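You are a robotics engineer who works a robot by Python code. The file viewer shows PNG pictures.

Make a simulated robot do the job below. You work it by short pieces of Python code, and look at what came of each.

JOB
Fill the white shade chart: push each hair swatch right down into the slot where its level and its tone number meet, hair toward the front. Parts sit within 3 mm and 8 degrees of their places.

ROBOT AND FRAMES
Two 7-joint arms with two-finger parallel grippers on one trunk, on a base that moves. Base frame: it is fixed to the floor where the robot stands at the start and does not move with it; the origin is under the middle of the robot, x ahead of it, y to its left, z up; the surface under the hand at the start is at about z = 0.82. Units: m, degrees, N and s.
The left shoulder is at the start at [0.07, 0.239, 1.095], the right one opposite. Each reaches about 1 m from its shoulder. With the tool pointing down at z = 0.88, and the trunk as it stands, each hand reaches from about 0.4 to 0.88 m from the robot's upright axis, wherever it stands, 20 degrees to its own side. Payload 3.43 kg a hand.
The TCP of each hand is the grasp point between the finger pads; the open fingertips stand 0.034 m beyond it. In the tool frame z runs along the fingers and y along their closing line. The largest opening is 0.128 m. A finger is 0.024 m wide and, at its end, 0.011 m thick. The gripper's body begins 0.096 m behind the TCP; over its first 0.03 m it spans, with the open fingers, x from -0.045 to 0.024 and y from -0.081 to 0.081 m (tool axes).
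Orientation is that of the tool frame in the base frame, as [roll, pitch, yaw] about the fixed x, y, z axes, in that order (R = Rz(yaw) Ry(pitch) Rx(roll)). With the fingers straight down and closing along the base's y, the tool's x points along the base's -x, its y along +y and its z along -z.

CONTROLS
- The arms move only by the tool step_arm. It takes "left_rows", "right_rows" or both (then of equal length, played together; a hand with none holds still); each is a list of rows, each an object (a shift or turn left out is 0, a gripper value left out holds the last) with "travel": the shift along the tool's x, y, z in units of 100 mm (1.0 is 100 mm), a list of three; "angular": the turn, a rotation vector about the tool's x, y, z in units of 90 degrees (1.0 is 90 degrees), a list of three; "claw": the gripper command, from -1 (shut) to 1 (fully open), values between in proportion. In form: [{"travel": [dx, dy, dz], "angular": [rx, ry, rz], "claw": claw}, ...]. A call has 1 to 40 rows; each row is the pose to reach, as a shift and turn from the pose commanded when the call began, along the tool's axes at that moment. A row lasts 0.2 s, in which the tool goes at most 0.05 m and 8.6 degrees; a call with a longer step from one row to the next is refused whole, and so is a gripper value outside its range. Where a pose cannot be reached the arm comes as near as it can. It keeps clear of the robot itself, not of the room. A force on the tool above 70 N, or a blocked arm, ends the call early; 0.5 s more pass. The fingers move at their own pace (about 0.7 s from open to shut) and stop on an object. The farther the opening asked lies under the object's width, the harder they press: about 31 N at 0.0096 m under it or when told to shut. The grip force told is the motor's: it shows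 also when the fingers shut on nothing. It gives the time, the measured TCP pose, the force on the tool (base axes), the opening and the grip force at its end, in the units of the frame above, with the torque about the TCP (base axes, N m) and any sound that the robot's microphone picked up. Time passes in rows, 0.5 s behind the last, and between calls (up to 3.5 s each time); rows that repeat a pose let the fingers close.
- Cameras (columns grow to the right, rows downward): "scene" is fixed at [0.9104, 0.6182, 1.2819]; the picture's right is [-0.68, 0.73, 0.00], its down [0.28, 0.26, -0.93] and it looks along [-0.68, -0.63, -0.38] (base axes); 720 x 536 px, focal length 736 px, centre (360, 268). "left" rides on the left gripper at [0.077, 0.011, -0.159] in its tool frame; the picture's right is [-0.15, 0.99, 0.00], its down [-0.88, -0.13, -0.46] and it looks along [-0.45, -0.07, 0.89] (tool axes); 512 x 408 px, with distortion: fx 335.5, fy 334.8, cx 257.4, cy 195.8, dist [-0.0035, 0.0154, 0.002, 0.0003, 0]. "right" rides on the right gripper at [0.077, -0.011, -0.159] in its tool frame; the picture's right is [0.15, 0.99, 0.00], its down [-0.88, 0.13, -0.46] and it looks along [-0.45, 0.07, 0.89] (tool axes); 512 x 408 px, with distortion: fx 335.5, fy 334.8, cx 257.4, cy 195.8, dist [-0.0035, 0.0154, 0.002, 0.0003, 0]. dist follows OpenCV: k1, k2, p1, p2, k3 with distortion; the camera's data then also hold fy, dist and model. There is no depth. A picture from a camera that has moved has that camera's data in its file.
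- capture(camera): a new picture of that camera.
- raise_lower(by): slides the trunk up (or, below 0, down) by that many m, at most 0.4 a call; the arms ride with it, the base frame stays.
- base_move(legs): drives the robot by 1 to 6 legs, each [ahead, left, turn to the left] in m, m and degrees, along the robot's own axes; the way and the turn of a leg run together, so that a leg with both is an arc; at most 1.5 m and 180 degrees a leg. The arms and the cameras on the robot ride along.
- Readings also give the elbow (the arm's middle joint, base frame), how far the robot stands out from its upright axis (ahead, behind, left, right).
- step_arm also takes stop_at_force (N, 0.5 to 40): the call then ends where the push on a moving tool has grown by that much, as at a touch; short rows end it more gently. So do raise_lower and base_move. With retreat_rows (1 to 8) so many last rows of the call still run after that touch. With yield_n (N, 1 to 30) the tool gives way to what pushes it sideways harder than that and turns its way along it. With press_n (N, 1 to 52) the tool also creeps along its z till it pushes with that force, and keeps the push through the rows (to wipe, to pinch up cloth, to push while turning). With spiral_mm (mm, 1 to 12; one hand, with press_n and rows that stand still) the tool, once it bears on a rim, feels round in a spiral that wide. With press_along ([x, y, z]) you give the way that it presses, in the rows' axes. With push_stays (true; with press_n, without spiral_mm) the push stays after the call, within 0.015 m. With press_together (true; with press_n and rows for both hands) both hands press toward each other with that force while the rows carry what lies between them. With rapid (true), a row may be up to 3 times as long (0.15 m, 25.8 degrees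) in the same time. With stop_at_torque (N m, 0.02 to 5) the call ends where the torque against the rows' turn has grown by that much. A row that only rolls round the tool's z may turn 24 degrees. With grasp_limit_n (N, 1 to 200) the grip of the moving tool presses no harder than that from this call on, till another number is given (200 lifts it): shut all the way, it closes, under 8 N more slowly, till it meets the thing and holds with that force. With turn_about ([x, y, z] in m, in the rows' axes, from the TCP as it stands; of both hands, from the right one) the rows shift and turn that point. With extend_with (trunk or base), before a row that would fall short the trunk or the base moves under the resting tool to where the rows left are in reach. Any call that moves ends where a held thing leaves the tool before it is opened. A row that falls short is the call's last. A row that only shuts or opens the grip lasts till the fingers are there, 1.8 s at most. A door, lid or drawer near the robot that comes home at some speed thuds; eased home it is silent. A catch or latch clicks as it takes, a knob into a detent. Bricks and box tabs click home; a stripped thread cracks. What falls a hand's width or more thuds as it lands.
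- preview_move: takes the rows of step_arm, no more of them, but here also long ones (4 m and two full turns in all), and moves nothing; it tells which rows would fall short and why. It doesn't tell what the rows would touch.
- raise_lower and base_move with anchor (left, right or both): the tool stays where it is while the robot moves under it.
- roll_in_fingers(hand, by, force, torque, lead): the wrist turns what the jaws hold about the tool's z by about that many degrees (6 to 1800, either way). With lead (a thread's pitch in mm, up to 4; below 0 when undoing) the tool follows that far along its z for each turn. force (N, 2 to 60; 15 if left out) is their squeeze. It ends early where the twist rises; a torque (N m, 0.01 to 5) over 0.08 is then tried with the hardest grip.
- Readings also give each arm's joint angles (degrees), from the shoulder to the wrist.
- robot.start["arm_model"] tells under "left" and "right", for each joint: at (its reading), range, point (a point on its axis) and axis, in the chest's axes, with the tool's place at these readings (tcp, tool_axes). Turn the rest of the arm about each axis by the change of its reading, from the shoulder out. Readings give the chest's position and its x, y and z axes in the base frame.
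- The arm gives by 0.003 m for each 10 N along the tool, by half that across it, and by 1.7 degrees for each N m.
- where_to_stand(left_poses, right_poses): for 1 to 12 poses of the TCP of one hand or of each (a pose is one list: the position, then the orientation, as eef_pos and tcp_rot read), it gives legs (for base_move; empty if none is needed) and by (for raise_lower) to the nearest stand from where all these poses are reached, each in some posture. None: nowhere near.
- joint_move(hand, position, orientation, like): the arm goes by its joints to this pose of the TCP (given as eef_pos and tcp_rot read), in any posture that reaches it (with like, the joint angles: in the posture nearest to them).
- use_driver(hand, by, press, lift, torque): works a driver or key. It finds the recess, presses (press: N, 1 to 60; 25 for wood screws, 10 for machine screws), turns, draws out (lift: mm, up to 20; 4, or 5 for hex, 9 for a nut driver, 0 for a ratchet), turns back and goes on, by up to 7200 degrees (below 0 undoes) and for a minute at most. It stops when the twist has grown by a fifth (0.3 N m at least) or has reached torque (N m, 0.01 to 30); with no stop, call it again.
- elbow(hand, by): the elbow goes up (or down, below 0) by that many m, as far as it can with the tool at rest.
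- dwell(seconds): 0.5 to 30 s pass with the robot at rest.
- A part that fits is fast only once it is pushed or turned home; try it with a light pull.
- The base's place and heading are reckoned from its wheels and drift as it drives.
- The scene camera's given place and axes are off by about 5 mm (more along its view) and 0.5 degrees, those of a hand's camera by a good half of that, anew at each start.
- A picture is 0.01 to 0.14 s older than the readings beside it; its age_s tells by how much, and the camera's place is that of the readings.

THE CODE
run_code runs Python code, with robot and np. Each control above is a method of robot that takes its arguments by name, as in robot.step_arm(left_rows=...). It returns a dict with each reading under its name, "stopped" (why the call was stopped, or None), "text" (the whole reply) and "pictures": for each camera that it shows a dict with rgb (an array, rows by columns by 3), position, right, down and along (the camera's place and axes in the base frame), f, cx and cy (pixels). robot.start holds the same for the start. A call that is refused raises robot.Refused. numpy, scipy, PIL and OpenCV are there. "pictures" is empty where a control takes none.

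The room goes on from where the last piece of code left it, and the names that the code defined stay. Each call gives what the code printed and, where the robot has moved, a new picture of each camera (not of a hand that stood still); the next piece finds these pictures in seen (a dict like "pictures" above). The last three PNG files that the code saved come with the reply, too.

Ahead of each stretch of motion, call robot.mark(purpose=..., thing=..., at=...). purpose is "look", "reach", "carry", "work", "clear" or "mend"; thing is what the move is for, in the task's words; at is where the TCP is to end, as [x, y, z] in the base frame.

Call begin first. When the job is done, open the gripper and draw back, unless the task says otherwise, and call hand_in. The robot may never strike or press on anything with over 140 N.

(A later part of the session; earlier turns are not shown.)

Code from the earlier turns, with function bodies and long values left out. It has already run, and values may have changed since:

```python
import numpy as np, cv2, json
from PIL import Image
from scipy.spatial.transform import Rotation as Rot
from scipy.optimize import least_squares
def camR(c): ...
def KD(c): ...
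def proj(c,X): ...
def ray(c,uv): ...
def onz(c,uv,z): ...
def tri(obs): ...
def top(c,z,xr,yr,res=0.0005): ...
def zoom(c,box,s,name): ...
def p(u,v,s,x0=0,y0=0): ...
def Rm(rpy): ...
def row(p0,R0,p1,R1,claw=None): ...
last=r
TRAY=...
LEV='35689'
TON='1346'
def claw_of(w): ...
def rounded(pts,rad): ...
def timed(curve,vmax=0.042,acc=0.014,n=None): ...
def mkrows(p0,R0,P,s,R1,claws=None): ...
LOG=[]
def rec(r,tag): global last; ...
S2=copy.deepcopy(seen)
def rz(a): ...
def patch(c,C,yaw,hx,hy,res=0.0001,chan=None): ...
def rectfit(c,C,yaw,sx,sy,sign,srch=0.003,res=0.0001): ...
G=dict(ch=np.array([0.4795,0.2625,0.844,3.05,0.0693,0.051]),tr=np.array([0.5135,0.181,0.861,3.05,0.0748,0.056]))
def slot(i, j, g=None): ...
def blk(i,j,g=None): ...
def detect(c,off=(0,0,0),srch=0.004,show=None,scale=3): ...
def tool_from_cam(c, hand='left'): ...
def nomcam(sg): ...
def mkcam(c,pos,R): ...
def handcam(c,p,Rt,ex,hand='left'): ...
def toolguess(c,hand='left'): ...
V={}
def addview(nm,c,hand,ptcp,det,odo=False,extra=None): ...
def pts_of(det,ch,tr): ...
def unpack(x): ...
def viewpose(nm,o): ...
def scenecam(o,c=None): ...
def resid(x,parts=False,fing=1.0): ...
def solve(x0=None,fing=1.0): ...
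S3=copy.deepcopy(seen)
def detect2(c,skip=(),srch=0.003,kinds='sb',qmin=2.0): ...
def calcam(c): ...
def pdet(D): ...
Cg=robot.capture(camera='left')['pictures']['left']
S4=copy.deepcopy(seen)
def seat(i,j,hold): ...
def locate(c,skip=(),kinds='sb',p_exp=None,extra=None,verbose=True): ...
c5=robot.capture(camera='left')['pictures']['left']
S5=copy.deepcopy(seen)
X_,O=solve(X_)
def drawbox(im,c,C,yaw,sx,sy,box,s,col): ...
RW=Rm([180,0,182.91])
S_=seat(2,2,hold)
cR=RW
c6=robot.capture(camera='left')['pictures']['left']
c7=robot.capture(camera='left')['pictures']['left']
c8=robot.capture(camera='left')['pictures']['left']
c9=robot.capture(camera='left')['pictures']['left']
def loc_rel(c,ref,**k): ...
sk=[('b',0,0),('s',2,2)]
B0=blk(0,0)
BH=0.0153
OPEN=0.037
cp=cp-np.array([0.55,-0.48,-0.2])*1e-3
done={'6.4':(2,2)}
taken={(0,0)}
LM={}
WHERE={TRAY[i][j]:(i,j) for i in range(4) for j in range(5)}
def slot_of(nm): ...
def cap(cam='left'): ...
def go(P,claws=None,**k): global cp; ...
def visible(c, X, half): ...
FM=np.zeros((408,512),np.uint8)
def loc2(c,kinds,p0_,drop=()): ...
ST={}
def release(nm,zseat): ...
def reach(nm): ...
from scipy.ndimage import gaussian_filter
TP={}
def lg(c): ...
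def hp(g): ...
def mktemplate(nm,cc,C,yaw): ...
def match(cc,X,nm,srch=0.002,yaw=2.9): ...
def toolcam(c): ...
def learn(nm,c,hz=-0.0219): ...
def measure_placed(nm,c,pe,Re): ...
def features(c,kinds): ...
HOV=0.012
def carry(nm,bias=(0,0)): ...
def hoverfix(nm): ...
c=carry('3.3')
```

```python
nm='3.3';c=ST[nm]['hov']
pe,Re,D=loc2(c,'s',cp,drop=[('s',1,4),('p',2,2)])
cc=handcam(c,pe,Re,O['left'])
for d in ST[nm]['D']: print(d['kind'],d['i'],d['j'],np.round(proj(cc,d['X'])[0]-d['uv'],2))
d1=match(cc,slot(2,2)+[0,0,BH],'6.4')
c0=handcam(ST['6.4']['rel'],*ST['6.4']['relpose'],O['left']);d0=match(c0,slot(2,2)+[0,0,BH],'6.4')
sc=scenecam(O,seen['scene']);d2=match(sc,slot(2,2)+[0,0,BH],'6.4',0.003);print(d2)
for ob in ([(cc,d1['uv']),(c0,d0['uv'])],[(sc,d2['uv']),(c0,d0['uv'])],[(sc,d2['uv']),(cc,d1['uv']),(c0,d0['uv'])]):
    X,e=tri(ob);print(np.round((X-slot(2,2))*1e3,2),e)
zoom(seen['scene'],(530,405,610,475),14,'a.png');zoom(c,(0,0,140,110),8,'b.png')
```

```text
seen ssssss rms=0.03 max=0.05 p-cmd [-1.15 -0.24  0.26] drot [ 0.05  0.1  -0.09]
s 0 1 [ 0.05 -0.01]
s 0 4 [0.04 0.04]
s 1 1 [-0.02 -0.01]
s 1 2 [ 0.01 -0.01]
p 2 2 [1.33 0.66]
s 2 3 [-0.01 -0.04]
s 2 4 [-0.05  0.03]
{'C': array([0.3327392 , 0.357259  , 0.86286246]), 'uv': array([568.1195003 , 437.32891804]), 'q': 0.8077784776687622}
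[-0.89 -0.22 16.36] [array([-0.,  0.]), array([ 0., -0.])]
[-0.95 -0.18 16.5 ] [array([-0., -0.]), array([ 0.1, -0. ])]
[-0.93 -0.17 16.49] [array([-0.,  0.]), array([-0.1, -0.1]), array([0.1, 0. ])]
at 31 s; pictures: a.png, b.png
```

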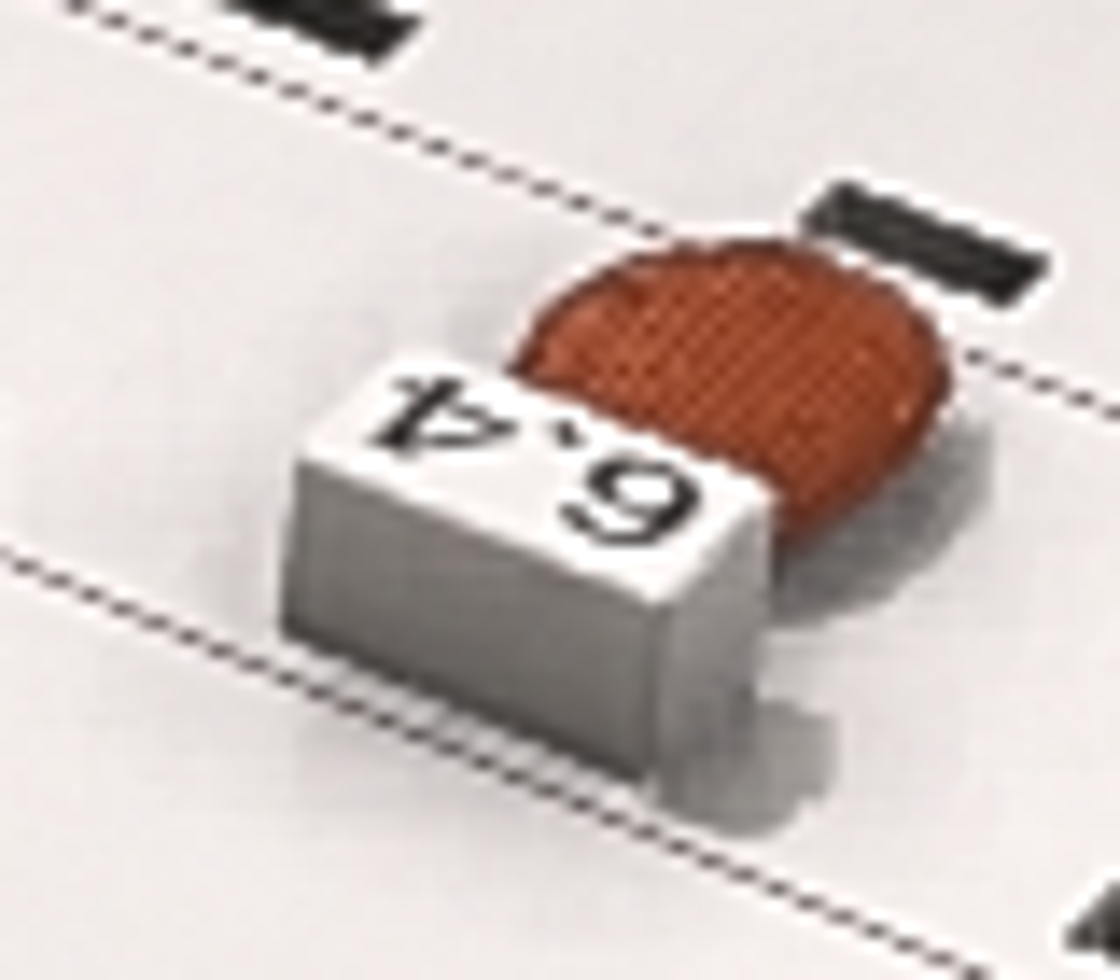

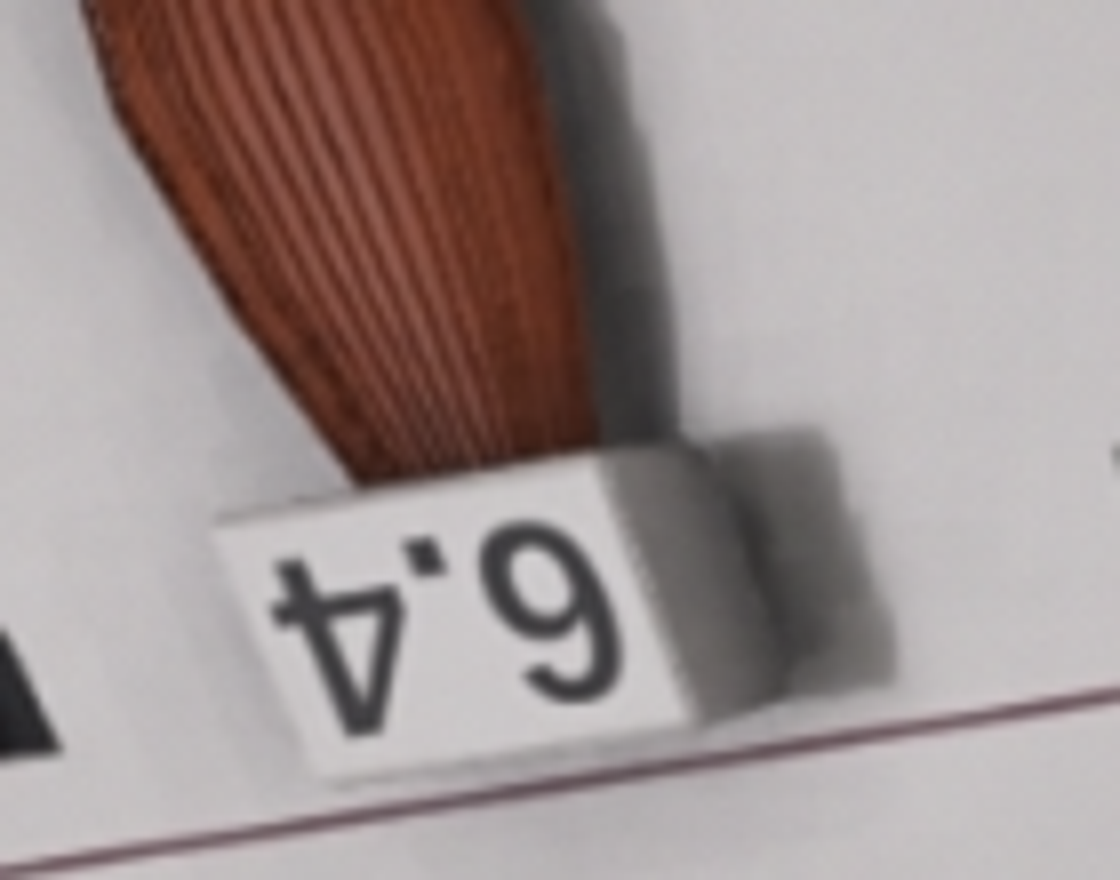

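```python
def cview(nm): pp,Rt=viewpose(nm,O);return handcam(V[nm]['c'],pp,Rt,O[V[nm]['hand']],V[nm]['hand'])
for nm,ij,views in (('6.4',(0,0),['L0','L2','L3','R0']),('3.3',(0,1),['L2','L4','R0','R1'])):
    ob=[]
    for cc in [cview(v) for v in views]+[scenecam(O)]:
        d=match(cc,blk(*ij),nm,0.003)
        if d: ob.append((cc,d['uv']));print(np.round((d['C']-blk(*ij))*1e3,2),round(d['q'],2))
    X,e=tri(ob);print(nm,np.round((X-blk(*ij))*1e3,2),e)
# in-hand label of 6.4 from scene + left pictures, using the '4' and the dot only
def match_half(cc,X,nm,srch=0.003):
    g,a,b,ok=patch(cc,X,2.9,0.0072+srch,0.0120+srch,chan=lg(cc))
    T=hp(TP[nm])[:,:130]
    m=cv2.matchTemplate(g[:,:130+2*int(round(srch*1e4))].copy(),T.copy(),cv2.TM_CCOEFF_NORMED)
    i,j=np.unravel_index(m.argmax(),m.shape)
    C=X+rz(2.9)@np.array([i*1e-4-srch,j*1e-4-srch,0]);return dict(C=C,uv=proj(cc,C)[0],q=float(m.max()))
pe5,Re5=viewpose('L5',O);cc=cview('L5');X=pe5+ST['6.4']['h']
a=match(cc,X,'6.4');b=match_half(scenecam(O,S5['scene']),X,'6.4');print(b['q'])
Xt,e=tri([(cc,a['uv']),(scenecam(O),b['uv'])]);print('in hand 6.4',np.round((Xt-pe5)*1e3,2),e)
cc=handcam(c,pe,Re,O['left']);X=pe+ST['3.3']['hh']
a=match(cc,X,'3.3');b=match_half(scenecam(O,seen['scene']),X,'3.3');print(b['q'])
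Xt,e=tri([(cc,a['uv']),(scenecam(O),b['uv'])]);print('in hand 3.3',np.round((Xt-pe)*1e3,2),e)
```

```text
[-0.29 -0.31  0.  ] 0.76
[-0.16  0.11  0.  ] 0.87
[-0.02  0.03  0.  ] 0.86
[-0.26  0.57  0.  ] 0.66
[-1.17 -0.58  0.  ] 0.81
6.4 [-0.4   0.12  0.72] [array([-0., -0.]), array([-0., -0.]), array([ 0.1, -0.1]), array([0., 0.]), array([-0.1,  0. ])]
[-0.14 -0.09  0.  ] 0.91
[-0.11 -0.09  0.  ] 0.92
[-0.31  0.52  0.  ] 0.73
[0.09 0.59 0.  ] 0.51
[-1.1  -0.65  0.  ] 0.81
3.3 [-0.42  0.14  0.73] [array([ 0., -0.]), array([ 0. , -0.1]), array([0., 0.]), array([-0., -0.]), array([-0., -0.])]
0.7178081274032593
in hand 6.4 [  0.13   0.27 -20.91] [array([ 0.1, -0. ]), array([-0., -0.])]
0.8494752049446106
in hand 3.3 [  0.06   0.17 -20.8 ] [array([-0.1,  0. ]), array([0.1, 0. ])]
at 31 s; pictures: none, as the robot has not moved
```

```python
BL=0.0164
def measure_placed(nm,c,pe,Re):
    i,j=slot_of(nm);X=slot(i,j)+[0,0,BL]
    d=match(handcam(c,pe,Re,O['left']),X,nm,0.003)
    print('   placed',nm,'label off',np.round((d['C']-X)[:2]*1e3,2),'q %.2f'%d['q'])
    LM[(i,j)]=[d['C']];return d
measure_placed('6.4',ST['6.4']['rel'],*ST['6.4']['relpose'])
def features(c,kinds):
    D=[];occ={v:k for k,v in done.items()}
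    def try_(kd,i,j,X,a):
        uv=proj(c,X)[0]
        if not(5<uv[0]<507 and 5<uv[1]<400) or not visible(c,X,np.array([a[0]/2,a[1]/2,0])): return
        if kd=='p':
            d=match(c,X,occ[(i,j)]);good=d is not None and d['q']>0.65
        else:
            d=rectfit(c,X,2.9,*a,0.002)
            good=d is not None and d['q']>(1.2 if kd=='t' else 2) and abs(d['sx']-a[0])<0.0009 and abs(d['sy']-a[1])<0.0009
        if good: d.update(kind=kd,i=i,j=j,X=X,d=d['C']-X);D.append(d)
    for i in range(4):
        for j in range(5):
            if 's' in kinds:
                if (i,j) not in occ: try_('s',i,j,slot(i,j),(0.009,0.017,-1))
                elif (i,j) in LM: try_('p',i,j,np.mean(LM[(i,j)],0),(0.014,0.024,1))
            if 'b' in kinds:
                if (i,j) in taken: try_('t',i,j,blk(i,j)-[0,0,0.0156],(0.009,0.017,-1))
                else: try_('b',i,j,blk(i,j),(0.018,0.028,1))
    return D
def insert(nm,gain=1.0,aim=(0.0001,0.0001)):
    global cp
    i,j=slot_of(nm);s=ST[nm];pe,Re=s['hovpose']
    xy=cp[:2]+gain*(np.array(aim)-s['err'][:2]);dz=cp[2]-pe[2]
    robot.mark(purpose="work",thing="hair swatch %s (push it right down into its slot)"%nm,at=[float(v) for v in np.r_[xy,s['zseat']]])
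    P=np.array([np.r_[xy,s['zseat']+dz+z*1e-3] for z in (11,9,6.5,3,-0.5,-3.5)])
    r=go(P,stop_at_force=12);rec(r,'insert '+nm)
    c=cap();pe,Re,D=loc2(c,'s',np.r_[xy,s['zseat']] if r['stopped'] is None else toolguess(c)[0],drop=[('s',i,j)])
    d=match(toolcam(c),s['hh'],nm)
    peg=pe+Re@(RW.inv().apply(d['C'])+[0,0,0.024])-slot(i,j)
    gap=pe[2]-s['zseat']
    print('   held',np.round(d['C']*1e3,2),'peg-slot',np.round(peg[:2]*1e3,2),'above seat %.2f mm'%(gap*1e3))
    s.update(ins=c,inspose=(pe,Re),gap=gap,zrel=s['zseat']+dz,insF=r['left_contact_force'])
    return r['stopped'] is None and gap<0.001 and r['left_contact_force'][2]>2
hoverfix('3.3')
print(insert('3.3'))
```

```text
placed 6.4 label off [-0.89 -0.22] q 0.87
   seen sssspss rms=0.03 max=0.05 p-cmd [-1.15 -0.24  0.27] drot [ 0.05  0.1  -0.09]
   held [  0.45   0.16 -21.66] q 0.86 peg-slot [-1.24 -0.24  3.56]
[13] insert 3.3 t=32.2 p=[0.3977, 0.4613, 0.8848] p-cmd=[-1.3 -0.3  4. ] drot=[-0.   0.1  0.1] F=[-0.6, 0.2, 6.5] T=[-0.03, 0.1, 0.0] w=0.0269 g=31.0 stop=None left joints allow a turn about the tool's z of: [200.0, -140.0]
   seen sssspss rms=0.03 max=0.06 p-cmd [-1.26 -0.21  4.11] drot [ 0.04  0.15 -0.13]
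   held [  0.45   0.17 -21.66] peg-slot [-0.04  0.13] above seat 0.34 mm
True
at 32 s; pictures: scene, left
```

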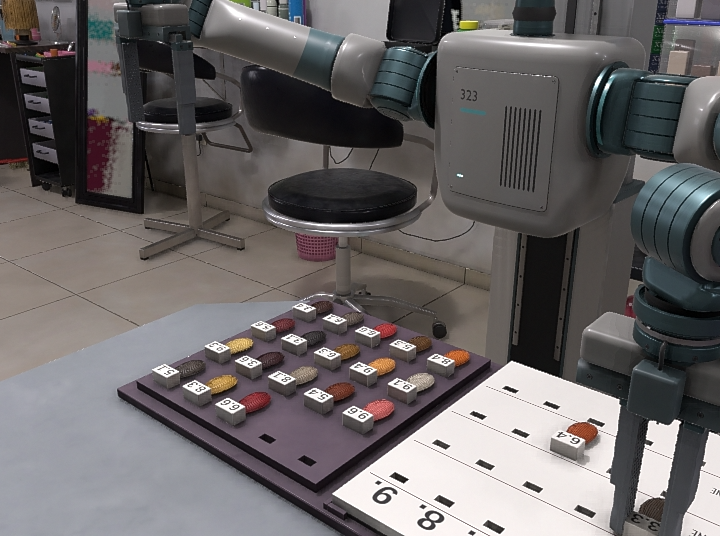

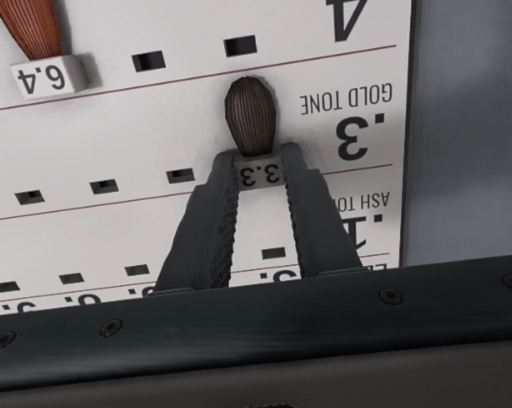

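```python
def release(nm):
    i,j=slot_of(nm);z=ST[nm]['zrel']
    robot.mark(purpose="clear",thing="hair swatch "+nm,at=[float(v) for v in np.r_[cp[:2],z]])
    q=np.r_[cp[:2],z-0.0003]
    r=go([q,q],claws=[-1,claw_of(OPEN)]);rec(r,'release '+nm)
    assert r['left_grip_width']>0.034
    done[nm]=(i,j)
    c=cap();pe,Re,D=loc2(c,'s',cp)
    ST[nm].update(rel=c,relpose=(pe,Re));measure_placed(nm,c,pe,Re)
    addLM(c,pe,Re,D)
def addLM(c,pe,Re,D):
    if sum(d['kind']=='s' for d in D)>=4:
        cc=handcam(c,pe,Re,O['left'])
        for d in D:
            if d['kind']=='p': LM[(d['i'],d['j'])].append(onz(cc,d['uv'],G['ch'][2]+BL)[0])
def reach(nm):
    i,j=WHERE[nm];tgt=blk(i,j)+[-0.0003,-0.0003,0.022]
    robot.mark(purpose="reach",thing="hair swatch "+nm,at=[float(v) for v in tgt])
    P,s=timed(rounded([cp,np.r_[cp[:2],0.93],np.r_[tgt[:2],0.93],tgt],[(0.026,0.05),(0.05,0.026)]),vmax=0.044,acc=0.008)
    r=go(P);rec(r,'reach '+nm)
    assert r['stopped'] is None and np.linalg.norm(r['left_contact_force'])<4
    c=cap();pe,Re,D=loc2(c,'bs',cp,drop=[('b',i,j)])
    hz=blk(i,j)[2]-pe[2]
    d=learn(nm,c,hz)
    print('   block',nm,'in tool',np.round(d['C']*1e3,2),'size %.1f %.1f yaw %.1f'%(d['sx']*1e3,d['sy']*1e3,d['yaw']),d['Q'])
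    ST[nm].update(open=c,reacherr=pe-cp,reachcmd=cp.copy())
    assert abs(d['sx']-0.018)<0.0007 and abs(d['sy']-0.028)<0.0009 and np.abs(d['C'][:2]).max()<0.0022
def cycle(prev,nm):
    release(prev);reach(nm);carry(nm)
    assert np.abs(ST[nm]['err'][:2]).max()<0.003 and len(ST[nm]['D'])>=2
    ok=insert(nm);assert ok,'not seated'
cp=cp+np.array([-0.0009,0,0])
cycle('3.3','6.6')
zoom(ST['6.6']['open'],(180,60,340,230),4,'a.png')
```

```text
[14] release 3.3 t=33.0 p=[0.3982, 0.4607, 0.8841] p-cmd=[ 0.1 -0.9  0.1] drot=[-0.   0.2  0.5] F=[1.3, 0.0, -0.6] T=[0.02, -0.01, -0.01] w=0.0367 g=0.1 stop=None left joints allow a turn about the tool's z of: [200.0, -140.0]
   seen sssspss rms=0.04 max=0.07 p-cmd [-0.51 -0.33  0.08] drot [0.07 0.16 0.4 ]
   placed 3.3 label off [-0.3   0.12] q 0.91
[15] reach 6.6 t=37.3 p=[0.5167, 0.0667, 0.8794] p-cmd=[-1.  -1.  -0.9] drot=[0.1 0.2 0.5] F=[-0.1, -0.3, 0.2] T=[0.0, 0.01, 0.0] w=0.0367 g=0.0 stop=None left joints allow a turn about the tool's z of: [220.0, -120.0]
   seen ttbb rms=0.13 max=0.24 p-cmd [ 1.13 -0.35 -0.04] drot [0.02 0.27 0.38]
   block 6.6 in tool [ -0.81   0.73 -21.96] size 18.1 28.0 yaw 2.4 [6.6 5.5 4.2 5.8]
[16] close 6.6 t=37.9 p=[0.519, 0.0684, 0.8808] p-cmd=[1.3 0.7 0.5] drot=[0.1 0.3 0.5] F=[-0.5, 0.2, 0.7] T=[-0.02, 0.01, -0.04] w=0.027 g=30.4 stop=None left joints allow a turn about the tool's z of: [220.0, -120.0]
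   held [ -0.53   0.13 -21.96] q 0.82
[17] above 6.6 t=42.2 p=[0.2678, 0.355, 0.8976] p-cmd=[-0.2  0.5  0.8] drot=[0.1 0.3 0.5] F=[-0.1, -0.4, -1.0] T=[0.0, -0.01, -0.02] w=0.027 g=31.2 stop=None left joints allow a turn about the tool's z of: [230.0, -110.0]
   seen pssss rms=0.03 max=0.07 p-cmd [-0.23  0.34  0.25] drot [0.1  0.3  0.41]
   held [ -0.57   0.13 -21.96] q 0.86 peg-slot [-0.51  0.35  3.55]
[18] insert 6.6 t=43.8 p=[0.2677, 0.3533, 0.8847] p-cmd=[-0.9 -1.   3.6] drot=[0.2 0.4 0.4] F=[-2.5, 1.8, 10.4] T=[0.0, 0.2, 0.01] w=0.027 g=31.6 stop=None left joints allow a turn about the tool's z of: [230.0, -110.0]
   seen psss rms=0.04 max=0.11 p-cmd [-0.39 -0.03  3.96] drot [0.1  0.41 0.35]
   held [ -0.56   0.14 -21.96] peg-slot [-0.14 -0.25] above seat 0.21 mm
at 44 s; pictures: scene, left, a.png
```

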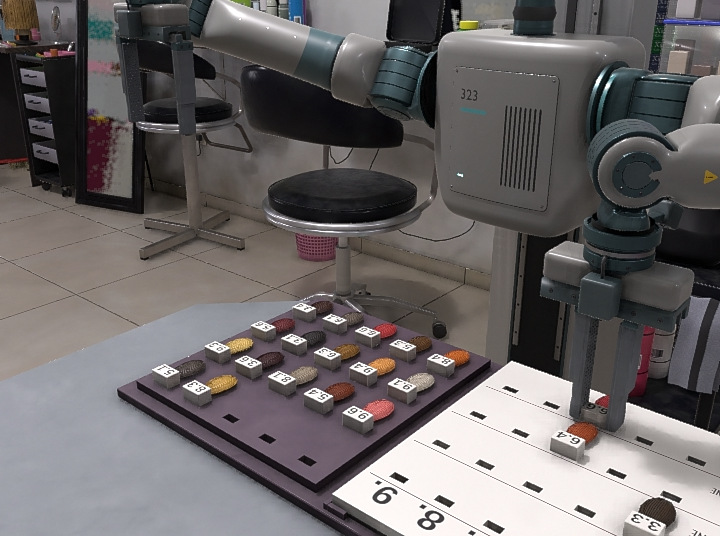

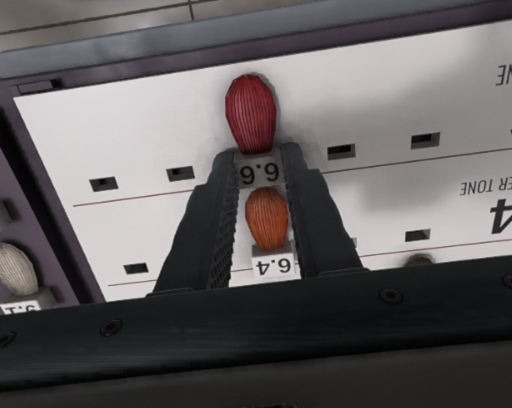

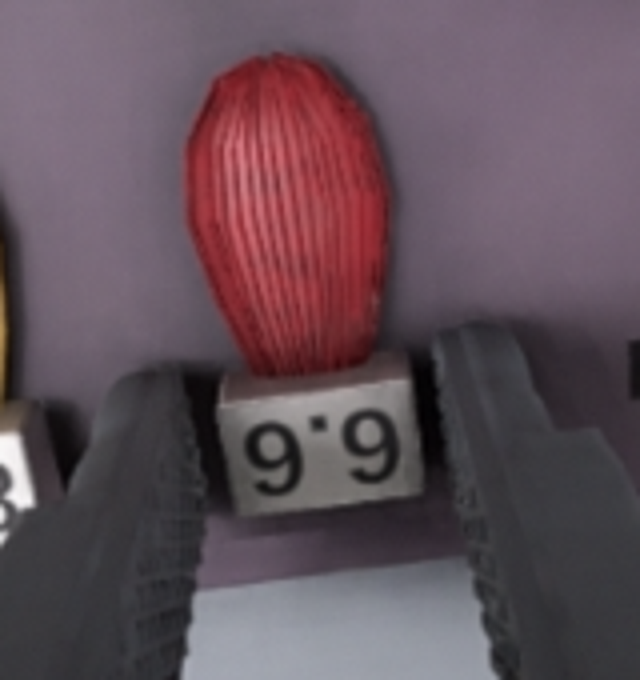

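```python
def insert(nm,gain=1.0,aim=(0.0001,0.0001)):
    global cp
    i,j=slot_of(nm);s=ST[nm];pe,Re=s['hovpose']
    xy=cp[:2]+gain*(np.array(aim)-s['err'][:2]);dz=cp[2]-pe[2]
    robot.mark(purpose="work",thing="hair swatch %s (push it right down into its slot)"%nm,at=[float(v) for v in np.r_[xy,s['zseat']]])
    P=np.array([np.r_[xy,s['zseat']+dz+z*1e-3] for z in (11,9,6.5,3,-0.5,-3.0)])
    r=go(P,stop_at_force=14);rec(r,'insert '+nm)
    c=cap();pe,Re,D=loc2(c,'s',np.r_[xy,s['zseat']] if r['stopped'] is None else toolguess(c)[0],drop=[('s',i,j)])
    d=match(toolcam(c),s['hh'],nm)
    peg=pe+Re@(RW.inv().apply(d['C'])+[0,0,0.024])-slot(i,j)
    gap=pe[2]-s['zseat']
    print('   held',np.round(d['C']*1e3,2),'peg-slot',np.round(peg[:2]*1e3,2),'above seat %.2f mm'%(gap*1e3))
    s.update(ins=c,inspose=(pe,Re),gap=gap,zrel=s['zseat']+dz,insF=r['left_contact_force'])
    return r['stopped'] is None and gap<0.001 and r['left_contact_force'][2]>2
def rec(r,tag):
    global last
    last=r
    LOG.append(dict(tag=tag,p=np.array(r['left_eef_pos']),rot=np.array(r['left_tcp_rot']),cmd=(cp.copy(),cR),w=r['left_grip_width'],F=np.array(r['left_contact_force']),text=r['text'],q=r['left_joint angles']))
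    extra=[l for l in r['text'].split('\n') if not l.startswith(('clock','left_','right_','trunk','robot x','stands','chest','left joints allow'))]
    print(f"{tag} t={r['clock']} p-cmd={np.round((np.array(r['left_eef_pos'])-cp)*1e3,1)} F={r['left_contact_force']} w={r['left_grip_width']} g={r['left_finger_force']} stop={r['stopped']}",*extra)
def sheet(names):
    ims=[np.array(Image.fromarray(ST[n]['open']['rgb'][60:210,200:320]).resize((360,450),Image.BICUBIC))[::-1,::-1] for n in names]
    Image.fromarray(np.hstack(ims)).save('a.png')
cycle('6.6','8.3');cycle('8.3','5.1')
sheet(['8.3','5.1']);print(last['left_joint angles'],last['chest position'])
```

```text
release 6.6 t=44.7 p-cmd=[ 0.9 -0.1 -0.1] F=[0.0, -0.7, 0.1] w=0.037 g=0.0 stop=None
   seen psss rms=0.05 max=0.09 p-cmd [ 0.21 -0.17 -0.12] drot [ 0.08 -0.17  0.33]
   placed 6.6 label off [-0.29 -0.24] q 0.91
reach 8.3 t=48.9 p-cmd=[ 0.7 -0.5 -0.6] F=[1.2, -0.2, 0.4] w=0.037 g=0.1 stop=None
   seen ttb rms=0.17 max=0.28 p-cmd [ 1.78 -0.33 -0.26] drot [ 0.18 -0.2   0.35]
   block 8.3 in tool [ -1.66   0.59 -21.74] size 18.0 28.0 yaw 3.1 [6.4 6.5 4.7 5.9]
close 8.3 t=49.5 p-cmd=[1.3 0.1 0.7] F=[0.7, 0.6, -0.4] w=0.027 g=30.7 stop=None
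   held [ -1.52   0.08 -21.74] q 0.82
above 8.3 t=53.7 p-cmd=[ 0.9  0.9 -0. ] F=[0.5, -0.2, 0.4] w=0.027 g=31.3 stop=None
   seen sssssss rms=0.04 max=0.08 p-cmd [0.29 1.21 0.12] drot [-0.11  0.06  0.26]
   held [ -1.52   0.08 -21.74] q 0.85 peg-slot [0.24 0.99 3.42]
insert 8.3 t=55.3 p-cmd=[-0.1  0.3  3.6] F=[0.4, 2.5, 5.4] w=0.027 g=31.0 stop=None
   seen ssssss rms=0.10 max=0.27 p-cmd [0.35 0.65 3.1 ] drot [0.15 0.14 0.27]
   held [ -1.52   0.09 -21.74] peg-slot [ 0.1  -0.23] above seat -0.02 mm
release 8.3 t=56.2 p-cmd=[ 1.  -1.5 -0.1] F=[-0.2, 0.1, 0.3] w=0.0369 g=0.1 stop=None
   seen ssssss rms=0.06 max=0.13 p-cmd [ 0.53 -0.63  0.49] drot [0.17 0.23 0.24]
   placed 8.3 label off [-0.37 -0.2 ] q 0.89
reach 5.1 t=60.5 p-cmd=[ 2.3  0.6 -0.5] F=[0.4, -0.3, -0.1] w=0.0369 g=0.1 stop=None
   seen tt rms=0.07 max=0.12 p-cmd [1.21 1.49 0.61] drot [0.11 0.17 0.23]
   block 5.1 in tool [ -1.22  -1.45 -22.61] size 18.1 28.0 yaw 2.9 [6.6 5.2 3.7 4.6]
close 5.1 t=61.1 p-cmd=[ 1.9  1.  -0.7] F=[0.1, -0.4, 0.8] w=0.027 g=31.6 stop=None
   held [ -1.4    0.1  -22.61] q 0.76
above 5.1 t=66.1 p-cmd=[-0.6  0.4  0.8] F=[-0.7, 0.5, -0.2] w=0.027 g=31.6 stop=None
   seen ssspss rms=0.03 max=0.05 p-cmd [-0.55  0.44  0.14] drot [-0.02  0.11  0.21]
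   held [ -1.41   0.1  -22.61] q 0.82 peg-slot [-0.65  0.32  3.44]
insert 5.1 t=67.8 p-cmd=[-0.7  0.   2.7] F=[-3.4, 0.3, 4.0] w=0.027 g=31.4 stop=None
   seen ssspss rms=0.06 max=0.11 p-cmd [-0.38  0.27  3.02] drot [0.07 0.26 0.19]
   held [ -1.41   0.09 -22.61] peg-slot [ 0.14 -0.01] above seat -0.11 mm
[98.3, 51.6, -98.9, 82.0, 95.4, -88.5, 33.0] [-0.1943, -0.0036, 1.0923]
at 68 s; pictures: scene, left, a.png
```

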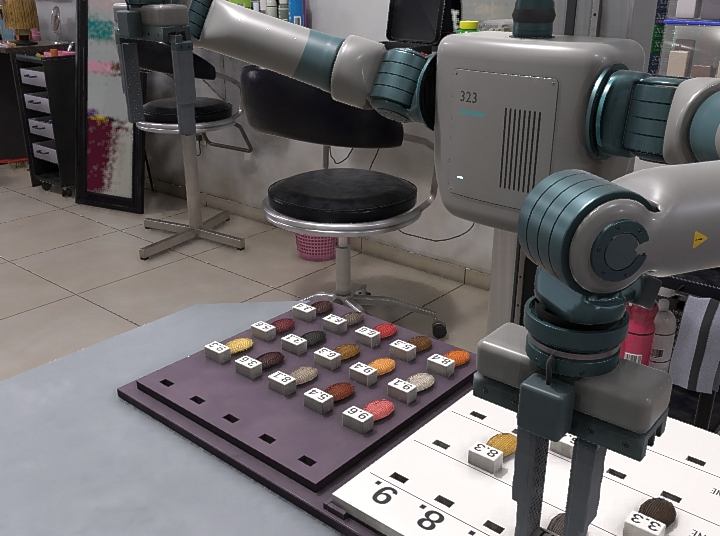

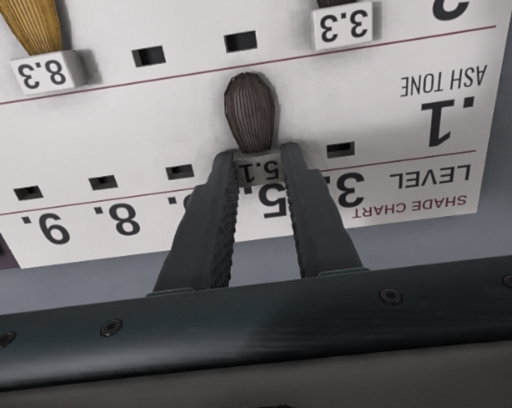

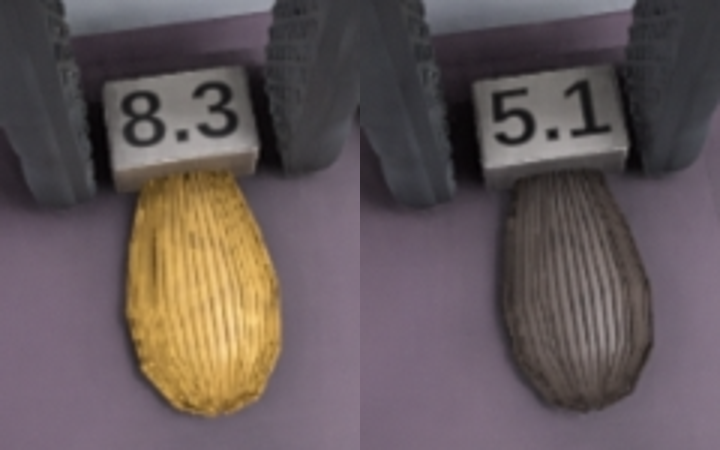

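```python
RB=np.array([0.0013,0.0002,0.0])
def reach(nm):
    global RB
    i,j=WHERE[nm];tgt=blk(i,j)+[-0.0003,-0.0001,0.022]-RB
    robot.mark(purpose="reach",thing="hair swatch "+nm,at=[float(v) for v in tgt+RB])
    P,s=timed(rounded([cp,np.r_[cp[:2],0.93],np.r_[tgt[:2],0.93],tgt],[(0.026,0.05),(0.05,0.026)]),vmax=0.044,acc=0.008)
    r=go(P);rec(r,'reach '+nm)
    assert r['stopped'] is None and np.linalg.norm(r['left_contact_force'])<4
    c=cap();pe,Re,D=loc2(c,'bs',cp+RB,drop=[('b',i,j)])
    hz=blk(i,j)[2]-pe[2]
    d=learn(nm,c,hz)
    print('   block',nm,'in tool',np.round(d['C']*1e3,2),'size %.1f %.1f yaw %.1f'%(d['sx']*1e3,d['sy']*1e3,d['yaw']),d['Q'])
    ST[nm].update(open=c,reacherr=pe-cp,reachcmd=cp.copy())
    RB=0.65*RB+0.35*(pe-cp)
    assert abs(d['sx']-0.018)<0.0007 and abs(d['sy']-0.028)<0.0009 and np.abs(d['C'][:2]).max()<0.0025
def cycle(prev,nm):
    release(prev);reach(nm);carry(nm)
    assert np.abs(ST[nm]['err'][:2]).max()<0.003 and len(ST[nm]['D'])>=2
    ok=insert(nm,aim=(-0.0001,0.0001));assert ok,'not seated'
cycle('5.1','9.6');cycle('9.6','5.4');cycle('5.4','8.1')
sheet(['9.6','5.4','8.1']);print(last['left_joint angles'],last['chest position'])
```

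```text
release 5.1 t=68.6 p-cmd=[-0.8 -0.6  0.3] F=[-0.4, -0.7, -0.1] w=0.037 g=0.0 stop=None
   seen ssspss rms=0.06 max=0.14 p-cmd [0.47 0.47 0.37] drot [-0.24  0.09  0.18]
   placed 5.1 label off [-0.34 -0.17] q 0.87
reach 9.6 t=72.2 p-cmd=[1.  0.7 2.1] F=[1.4, 0.5, -0.1] w=0.037 g=0.1 stop=None
   seen ststsbb rms=0.13 max=0.44 p-cmd [1.04 0.02 1.21] drot [0.   0.07 0.23]
   block 9.6 in tool [  0.46   0.4  -23.21] size 18.1 28.0 yaw 2.3 [3.4 2.4 2.  3.8]
close 9.6 t=72.8 p-cmd=[1.2 1.2 2.2] F=[0.0, 0.3, 0.4] w=0.0265 g=31.2 stop=None
   held [  0.77   0.25 -23.21] q 0.86
above 9.6 t=75.7 p-cmd=[ 0.4  0.1 -0.5] F=[-0.8, 0.2, 0.7] w=0.0265 g=31.1 stop=None
   seen spssp rms=0.07 max=0.14 p-cmd [ 0.44 -0.76  0.55] drot [0.05 0.07 0.24]
   held [  0.75   0.24 -23.21] q 0.87 peg-slot [ 0.35 -0.66  3.85]
insert 9.6 t=77.2 p-cmd=[ 0.2 -0.6  4.2] F=[0.4, -1.0, 8.0] w=0.0265 g=31.0 stop=None
   seen spsp rms=0.06 max=0.09 p-cmd [ 0.66 -0.33  3.5 ] drot [-0.03  0.04  0.24]
   held [  0.76   0.25 -23.21] peg-slot [0.16 0.46] above seat -0.05 mm
release 9.6 t=78.1 p-cmd=[0.5 1.3 0.6] F=[-0.5, -0.4, -0.8] w=0.0371 g=0.1 stop=None
   seen spsp rms=0.06 max=0.13 p-cmd [0.74 0.16 0.04] drot [0.01 0.14 0.26]
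   placed 9.6 label off [-0.41  0.41] q 0.91
reach 5.4 t=81.0 p-cmd=[ 1.   0.5 -0.5] F=[1.1, -0.2, -0.8] w=0.0371 g=0.2 stop=None
   seen tttbb rms=0.14 max=0.31 p-cmd [0.97 0.35 0.45] drot [-0.05  0.2   0.2 ]
   block 5.4 in tool [  0.45  -0.07 -22.02] size 18.1 27.9 yaw 2.7 [4.  3.6 2.5 3.7]
close 5.4 t=81.5 p-cmd=[ 1.3  0.5 -0.5] F=[0.2, 0.0, -0.4] w=0.0271 g=31.1 stop=None
   held [  0.48   0.2  -22.02] q 0.79
above 5.4 t=85.4 p-cmd=[-0.6  0.  -1.4] F=[0.6, -0.3, -0.8] w=0.0271 g=30.7 stop=None
   seen sssssspss rms=0.09 max=0.28 p-cmd [-0.51  0.88  0.39] drot [0.06 0.21 0.23]
   held [  0.49   0.19 -22.02] q 0.81 peg-slot [-0.68  0.92  3.69]
insert 5.4 t=87.0 p-cmd=[-0.2  0.1  3.9] F=[-0.4, 2.5, 7.2] w=0.0271 g=30.7 stop=None
   seen ssssspss rms=0.09 max=0.31 p-cmd [-0.54  0.49  3.71] drot [0.1  0.18 0.21]
   held [  0.5    0.21 -22.02] peg-slot [-0.09 -0.24] above seat 0.31 mm
release 5.4 t=87.7 p-cmd=[-0.5 -0.2  0.4] F=[0.7, 0.1, -0.4] w=0.0367 g=0.1 stop=None
   seen ssssspss rms=0.10 max=0.33 p-cmd [ 0.02 -0.65  0.35] drot [0.06 0.28 0.19]
   placed 5.4 label off [-0.45 -0.17] q 0.88
reach 8.1 t=92.3 p-cmd=[ 1.3  0.5 -0.4] F=[0.2, 0.2, 0.2] w=0.0367 g=0.0 stop=None
   seen ttttbb rms=0.13 max=0.26 p-cmd [1.18 0.45 0.36] drot [0.   0.03 0.27]
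   block 8.1 in tool [  0.08  -0.16 -21.93] size 18.1 28.0 yaw 2.3 [4.5 4.7 3.1 4.7]
close 8.1 t=92.9 p-cmd=[ 1.4 -0.7 -0.5] F=[0.1, -0.8, -0.6] w=0.0269 g=31.4 stop=None
   held [  0.08   0.16 -21.93] q 0.83
above 8.1 t=96.6 p-cmd=[-0.7 -0.8 -0.7] F=[-0.4, -0.2, -0.3] w=0.0269 g=31.2 stop=None
   seen spsps rms=0.10 max=0.19 p-cmd [0.46 0.53 0.06] drot [-0.11  0.16  0.17]
   held [  0.09   0.15 -21.93] q 0.85 peg-slot [0.33 0.39 3.36]
insert 8.1 t=98.3 p-cmd=[-0.2  0.2  2.2] F=[-0.2, -0.1, 5.1] w=0.0269 g=30.8 stop=None
   seen psps rms=0.06 max=0.11 p-cmd [0.02 0.47 3.1 ] drot [-0.01  0.15  0.16]
   held [  0.08   0.16 -21.93] peg-slot [-0.53  0.13] above seat 0.04 mm
[97.2, 44.5, -97.8, 86.8, 95.3, -87.5, 44.9] [-0.1943, -0.0036, 1.0984]
at 98 s; pictures: scene, left, a.png
```

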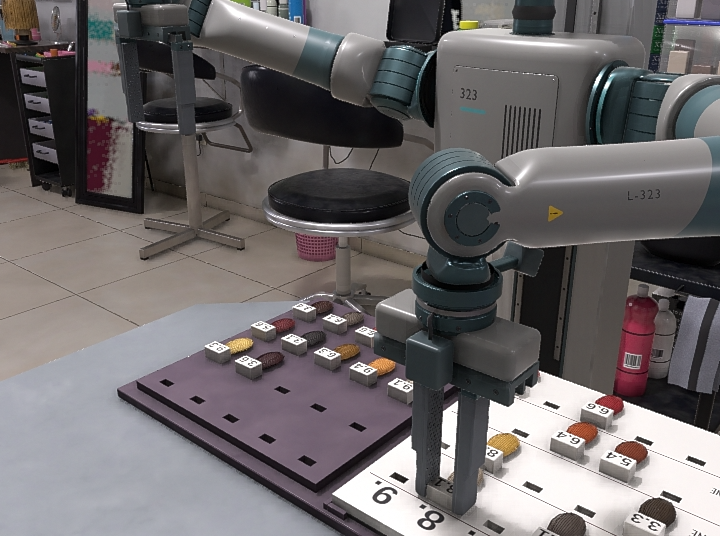

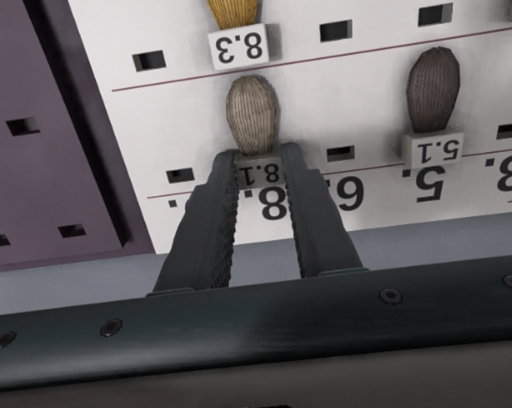

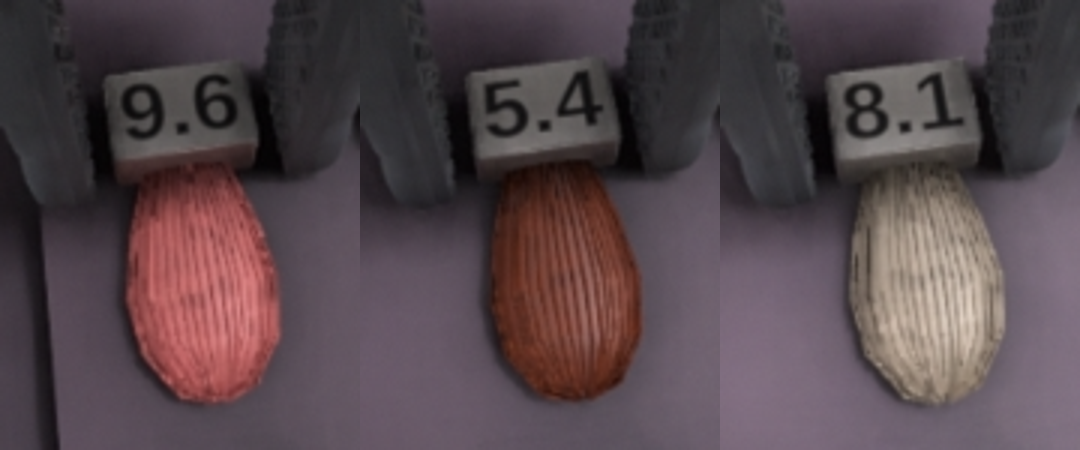

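```python
def cycle(prev,nm):
    release(prev);reach(nm);carry(nm)
    assert np.abs(ST[nm]['err'][:2]).max()<0.002 and len(ST[nm]['D'])>=2
    ok=insert(nm,gain=0.62,aim=(-0.0001,0.0001));assert ok,'not seated'
cycle('8.1','3.6');cycle('3.6','9.3');cycle('9.3','9.1')
sheet(['3.6','9.3','9.1']);print(last['left_joint angles'],last['chest position'])
```

```text
release 8.1 t=99.1 p-cmd=[-0.   0.5 -0.6] F=[-0.2, -0.5, -0.8] w=0.0368 g=0.1 stop=None
   seen psps rms=0.05 max=0.08 p-cmd [0.25 0.72 0.24] drot [-0.01  0.24  0.14]
   placed 8.1 label off [-0.89  0.13] q 0.90
reach 3.6 t=102.8 p-cmd=[ 1.6 -0.2  0.3] F=[0.3, -0.5, -0.3] w=0.0368 g=0.1 stop=None
   seen ttttb rms=0.11 max=0.18 p-cmd [ 2.07 -0.73  0.19] drot [0.02 0.2  0.22]
   block 3.6 in tool [ -0.71   1.14 -21.79] size 18.1 28.0 yaw 2.4 [5.8 5.8 4.1 4.5]
close 3.6 t=103.4 p-cmd=[ 1.4  0.1 -0. ] F=[-0.1, -0.4, -0.7] w=0.027 g=30.6 stop=None
   held [ -0.25   0.12 -21.79] q 0.83
above 3.6 t=108.5 p-cmd=[-0.2  0.5  0.6] F=[0.1, 0.2, 0.3] w=0.027 g=31.2 stop=None
   seen sssp rms=0.05 max=0.13 p-cmd [-0.85 -0.08  0.6 ] drot [0.03 0.38 0.13]
   held [ -0.26   0.11 -21.79] q 0.87 peg-slot [-1.15 -0.14  3.9 ]
insert 3.6 t=110.0 p-cmd=[-0.5 -0.4  2.3] F=[-0.7, 2.2, 5.2] w=0.027 g=30.6 stop=None
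   seen sssp rms=0.03 max=0.07 p-cmd [-0.34 -0.37  3.74] drot [0.07 0.38 0.18]
   held [ -0.25   0.12 -21.79] peg-slot [ 0.01 -0.24] above seat 0.14 mm
release 3.6 t=110.9 p-cmd=[-0.4 -0.5 -0. ] F=[0.7, -0.7, -0.3] w=0.037 g=0.1 stop=None
   seen sssp rms=0.04 max=0.08 p-cmd [-0.24 -0.62  0.33] drot [-0.34  0.05  0.16]
   placed 3.6 label off [-0.26 -0.15] q 0.92
reach 9.3 t=116.0 p-cmd=[1.9 0.6 0.6] F=[-0.5, 0.2, -0.8] w=0.037 g=0.0 stop=None
   seen tttt rms=0.13 max=0.25 p-cmd [1.76 0.65 0.95] drot [ 0.02 -0.1   0.19]
   block 9.3 in tool [ -0.41  -0.42 -22.62] size 18.1 28.1 yaw 2.3 [4.6 5.6 3.2 4.9]
close 9.3 t=116.6 p-cmd=[ 1.7 -0.1  0.6] F=[-0.1, 0.2, 0.2] w=0.0269 g=31.1 stop=None
   held [ -0.46   0.21 -22.62] q 0.80
above 9.3 t=120.1 p-cmd=[0.3 3.  0.1] F=[-1.1, 0.0, -0.3] w=0.0269 g=31.3 stop=None
   seen sssss rms=0.05 max=0.07 p-cmd [0.21 1.6  0.52] drot [ 0.06 -0.03  0.18]
   held [ -0.48   0.2  -22.62] q 0.85 peg-slot [0.22 1.65 3.82]
insert 9.3 t=121.6 p-cmd=[0.5 0.7 4.2] F=[0.3, 1.1, 6.4] w=0.0269 g=31.0 stop=None
   seen sssss rms=0.05 max=0.08 p-cmd [0.08 1.24 3.67] drot [ 0.08 -0.11  0.24]
   held [ -0.47   0.21 -22.62] peg-slot [-0.04  0.36] above seat 0.15 mm
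release 9.3 t=122.4 p-cmd=[0.  2.1 0.4] F=[-0.3, 0.0, 0.7] w=0.037 g=0.0 stop=None
   seen sssss rms=0.05 max=0.11 p-cmd [0.23 1.63 0.04] drot [ 0.03 -0.07  0.24]
   placed 9.3 label off [-0.54  0.36] q 0.89
reach 9.1 t=124.9 p-cmd=[ 1.6 -1.   0.3] F=[-1.4, -0.2, -0.2] w=0.037 g=0.0 stop=None
   seen pttsbb rms=0.13 max=0.33 p-cmd [1.09 0.26 0.83] drot [ 0.01 -0.03  0.24]
   block 9.1 in tool [  0.56   0.17 -22.28] size 18.2 27.8 yaw 3.0 [2.4 2.5 1.9 3.3]
close 9.1 t=125.4 p-cmd=[ 1.8 -0.9  0.3] F=[0.0, 0.7, 0.9] w=0.0268 g=31.3 stop=None
   held [  0.68   0.3  -22.28] q 0.84
above 9.1 t=128.4 p-cmd=[0.4 1.2 0.1] F=[-0.5, 0.5, 0.5] w=0.0268 g=31.4 stop=None
   seen spp rms=0.04 max=0.07 p-cmd [ 0.39  1.25 -0.16] drot [0.18 0.04 0.22]
   held [  0.69   0.29 -22.28] q 0.84 peg-slot [0.37 1.49 3.14]
insert 9.1 t=129.9 p-cmd=[0.1 1.9 3. ] F=[0.1, -0.9, 2.8] w=0.0268 g=30.5 stop=None
   seen spp rms=0.05 max=0.10 p-cmd [0.23 1.21 2.94] drot [0.01 0.02 0.24]
   held [  0.7    0.3  -22.28] peg-slot [-0.06  0.46] above seat 0.10 mm
[96.4, 40.1, -96.3, 87.5, 94.9, -87.9, 50.1] [-0.194, -0.0029, 1.0964]
at 130 s; pictures: scene, left, a.png
```

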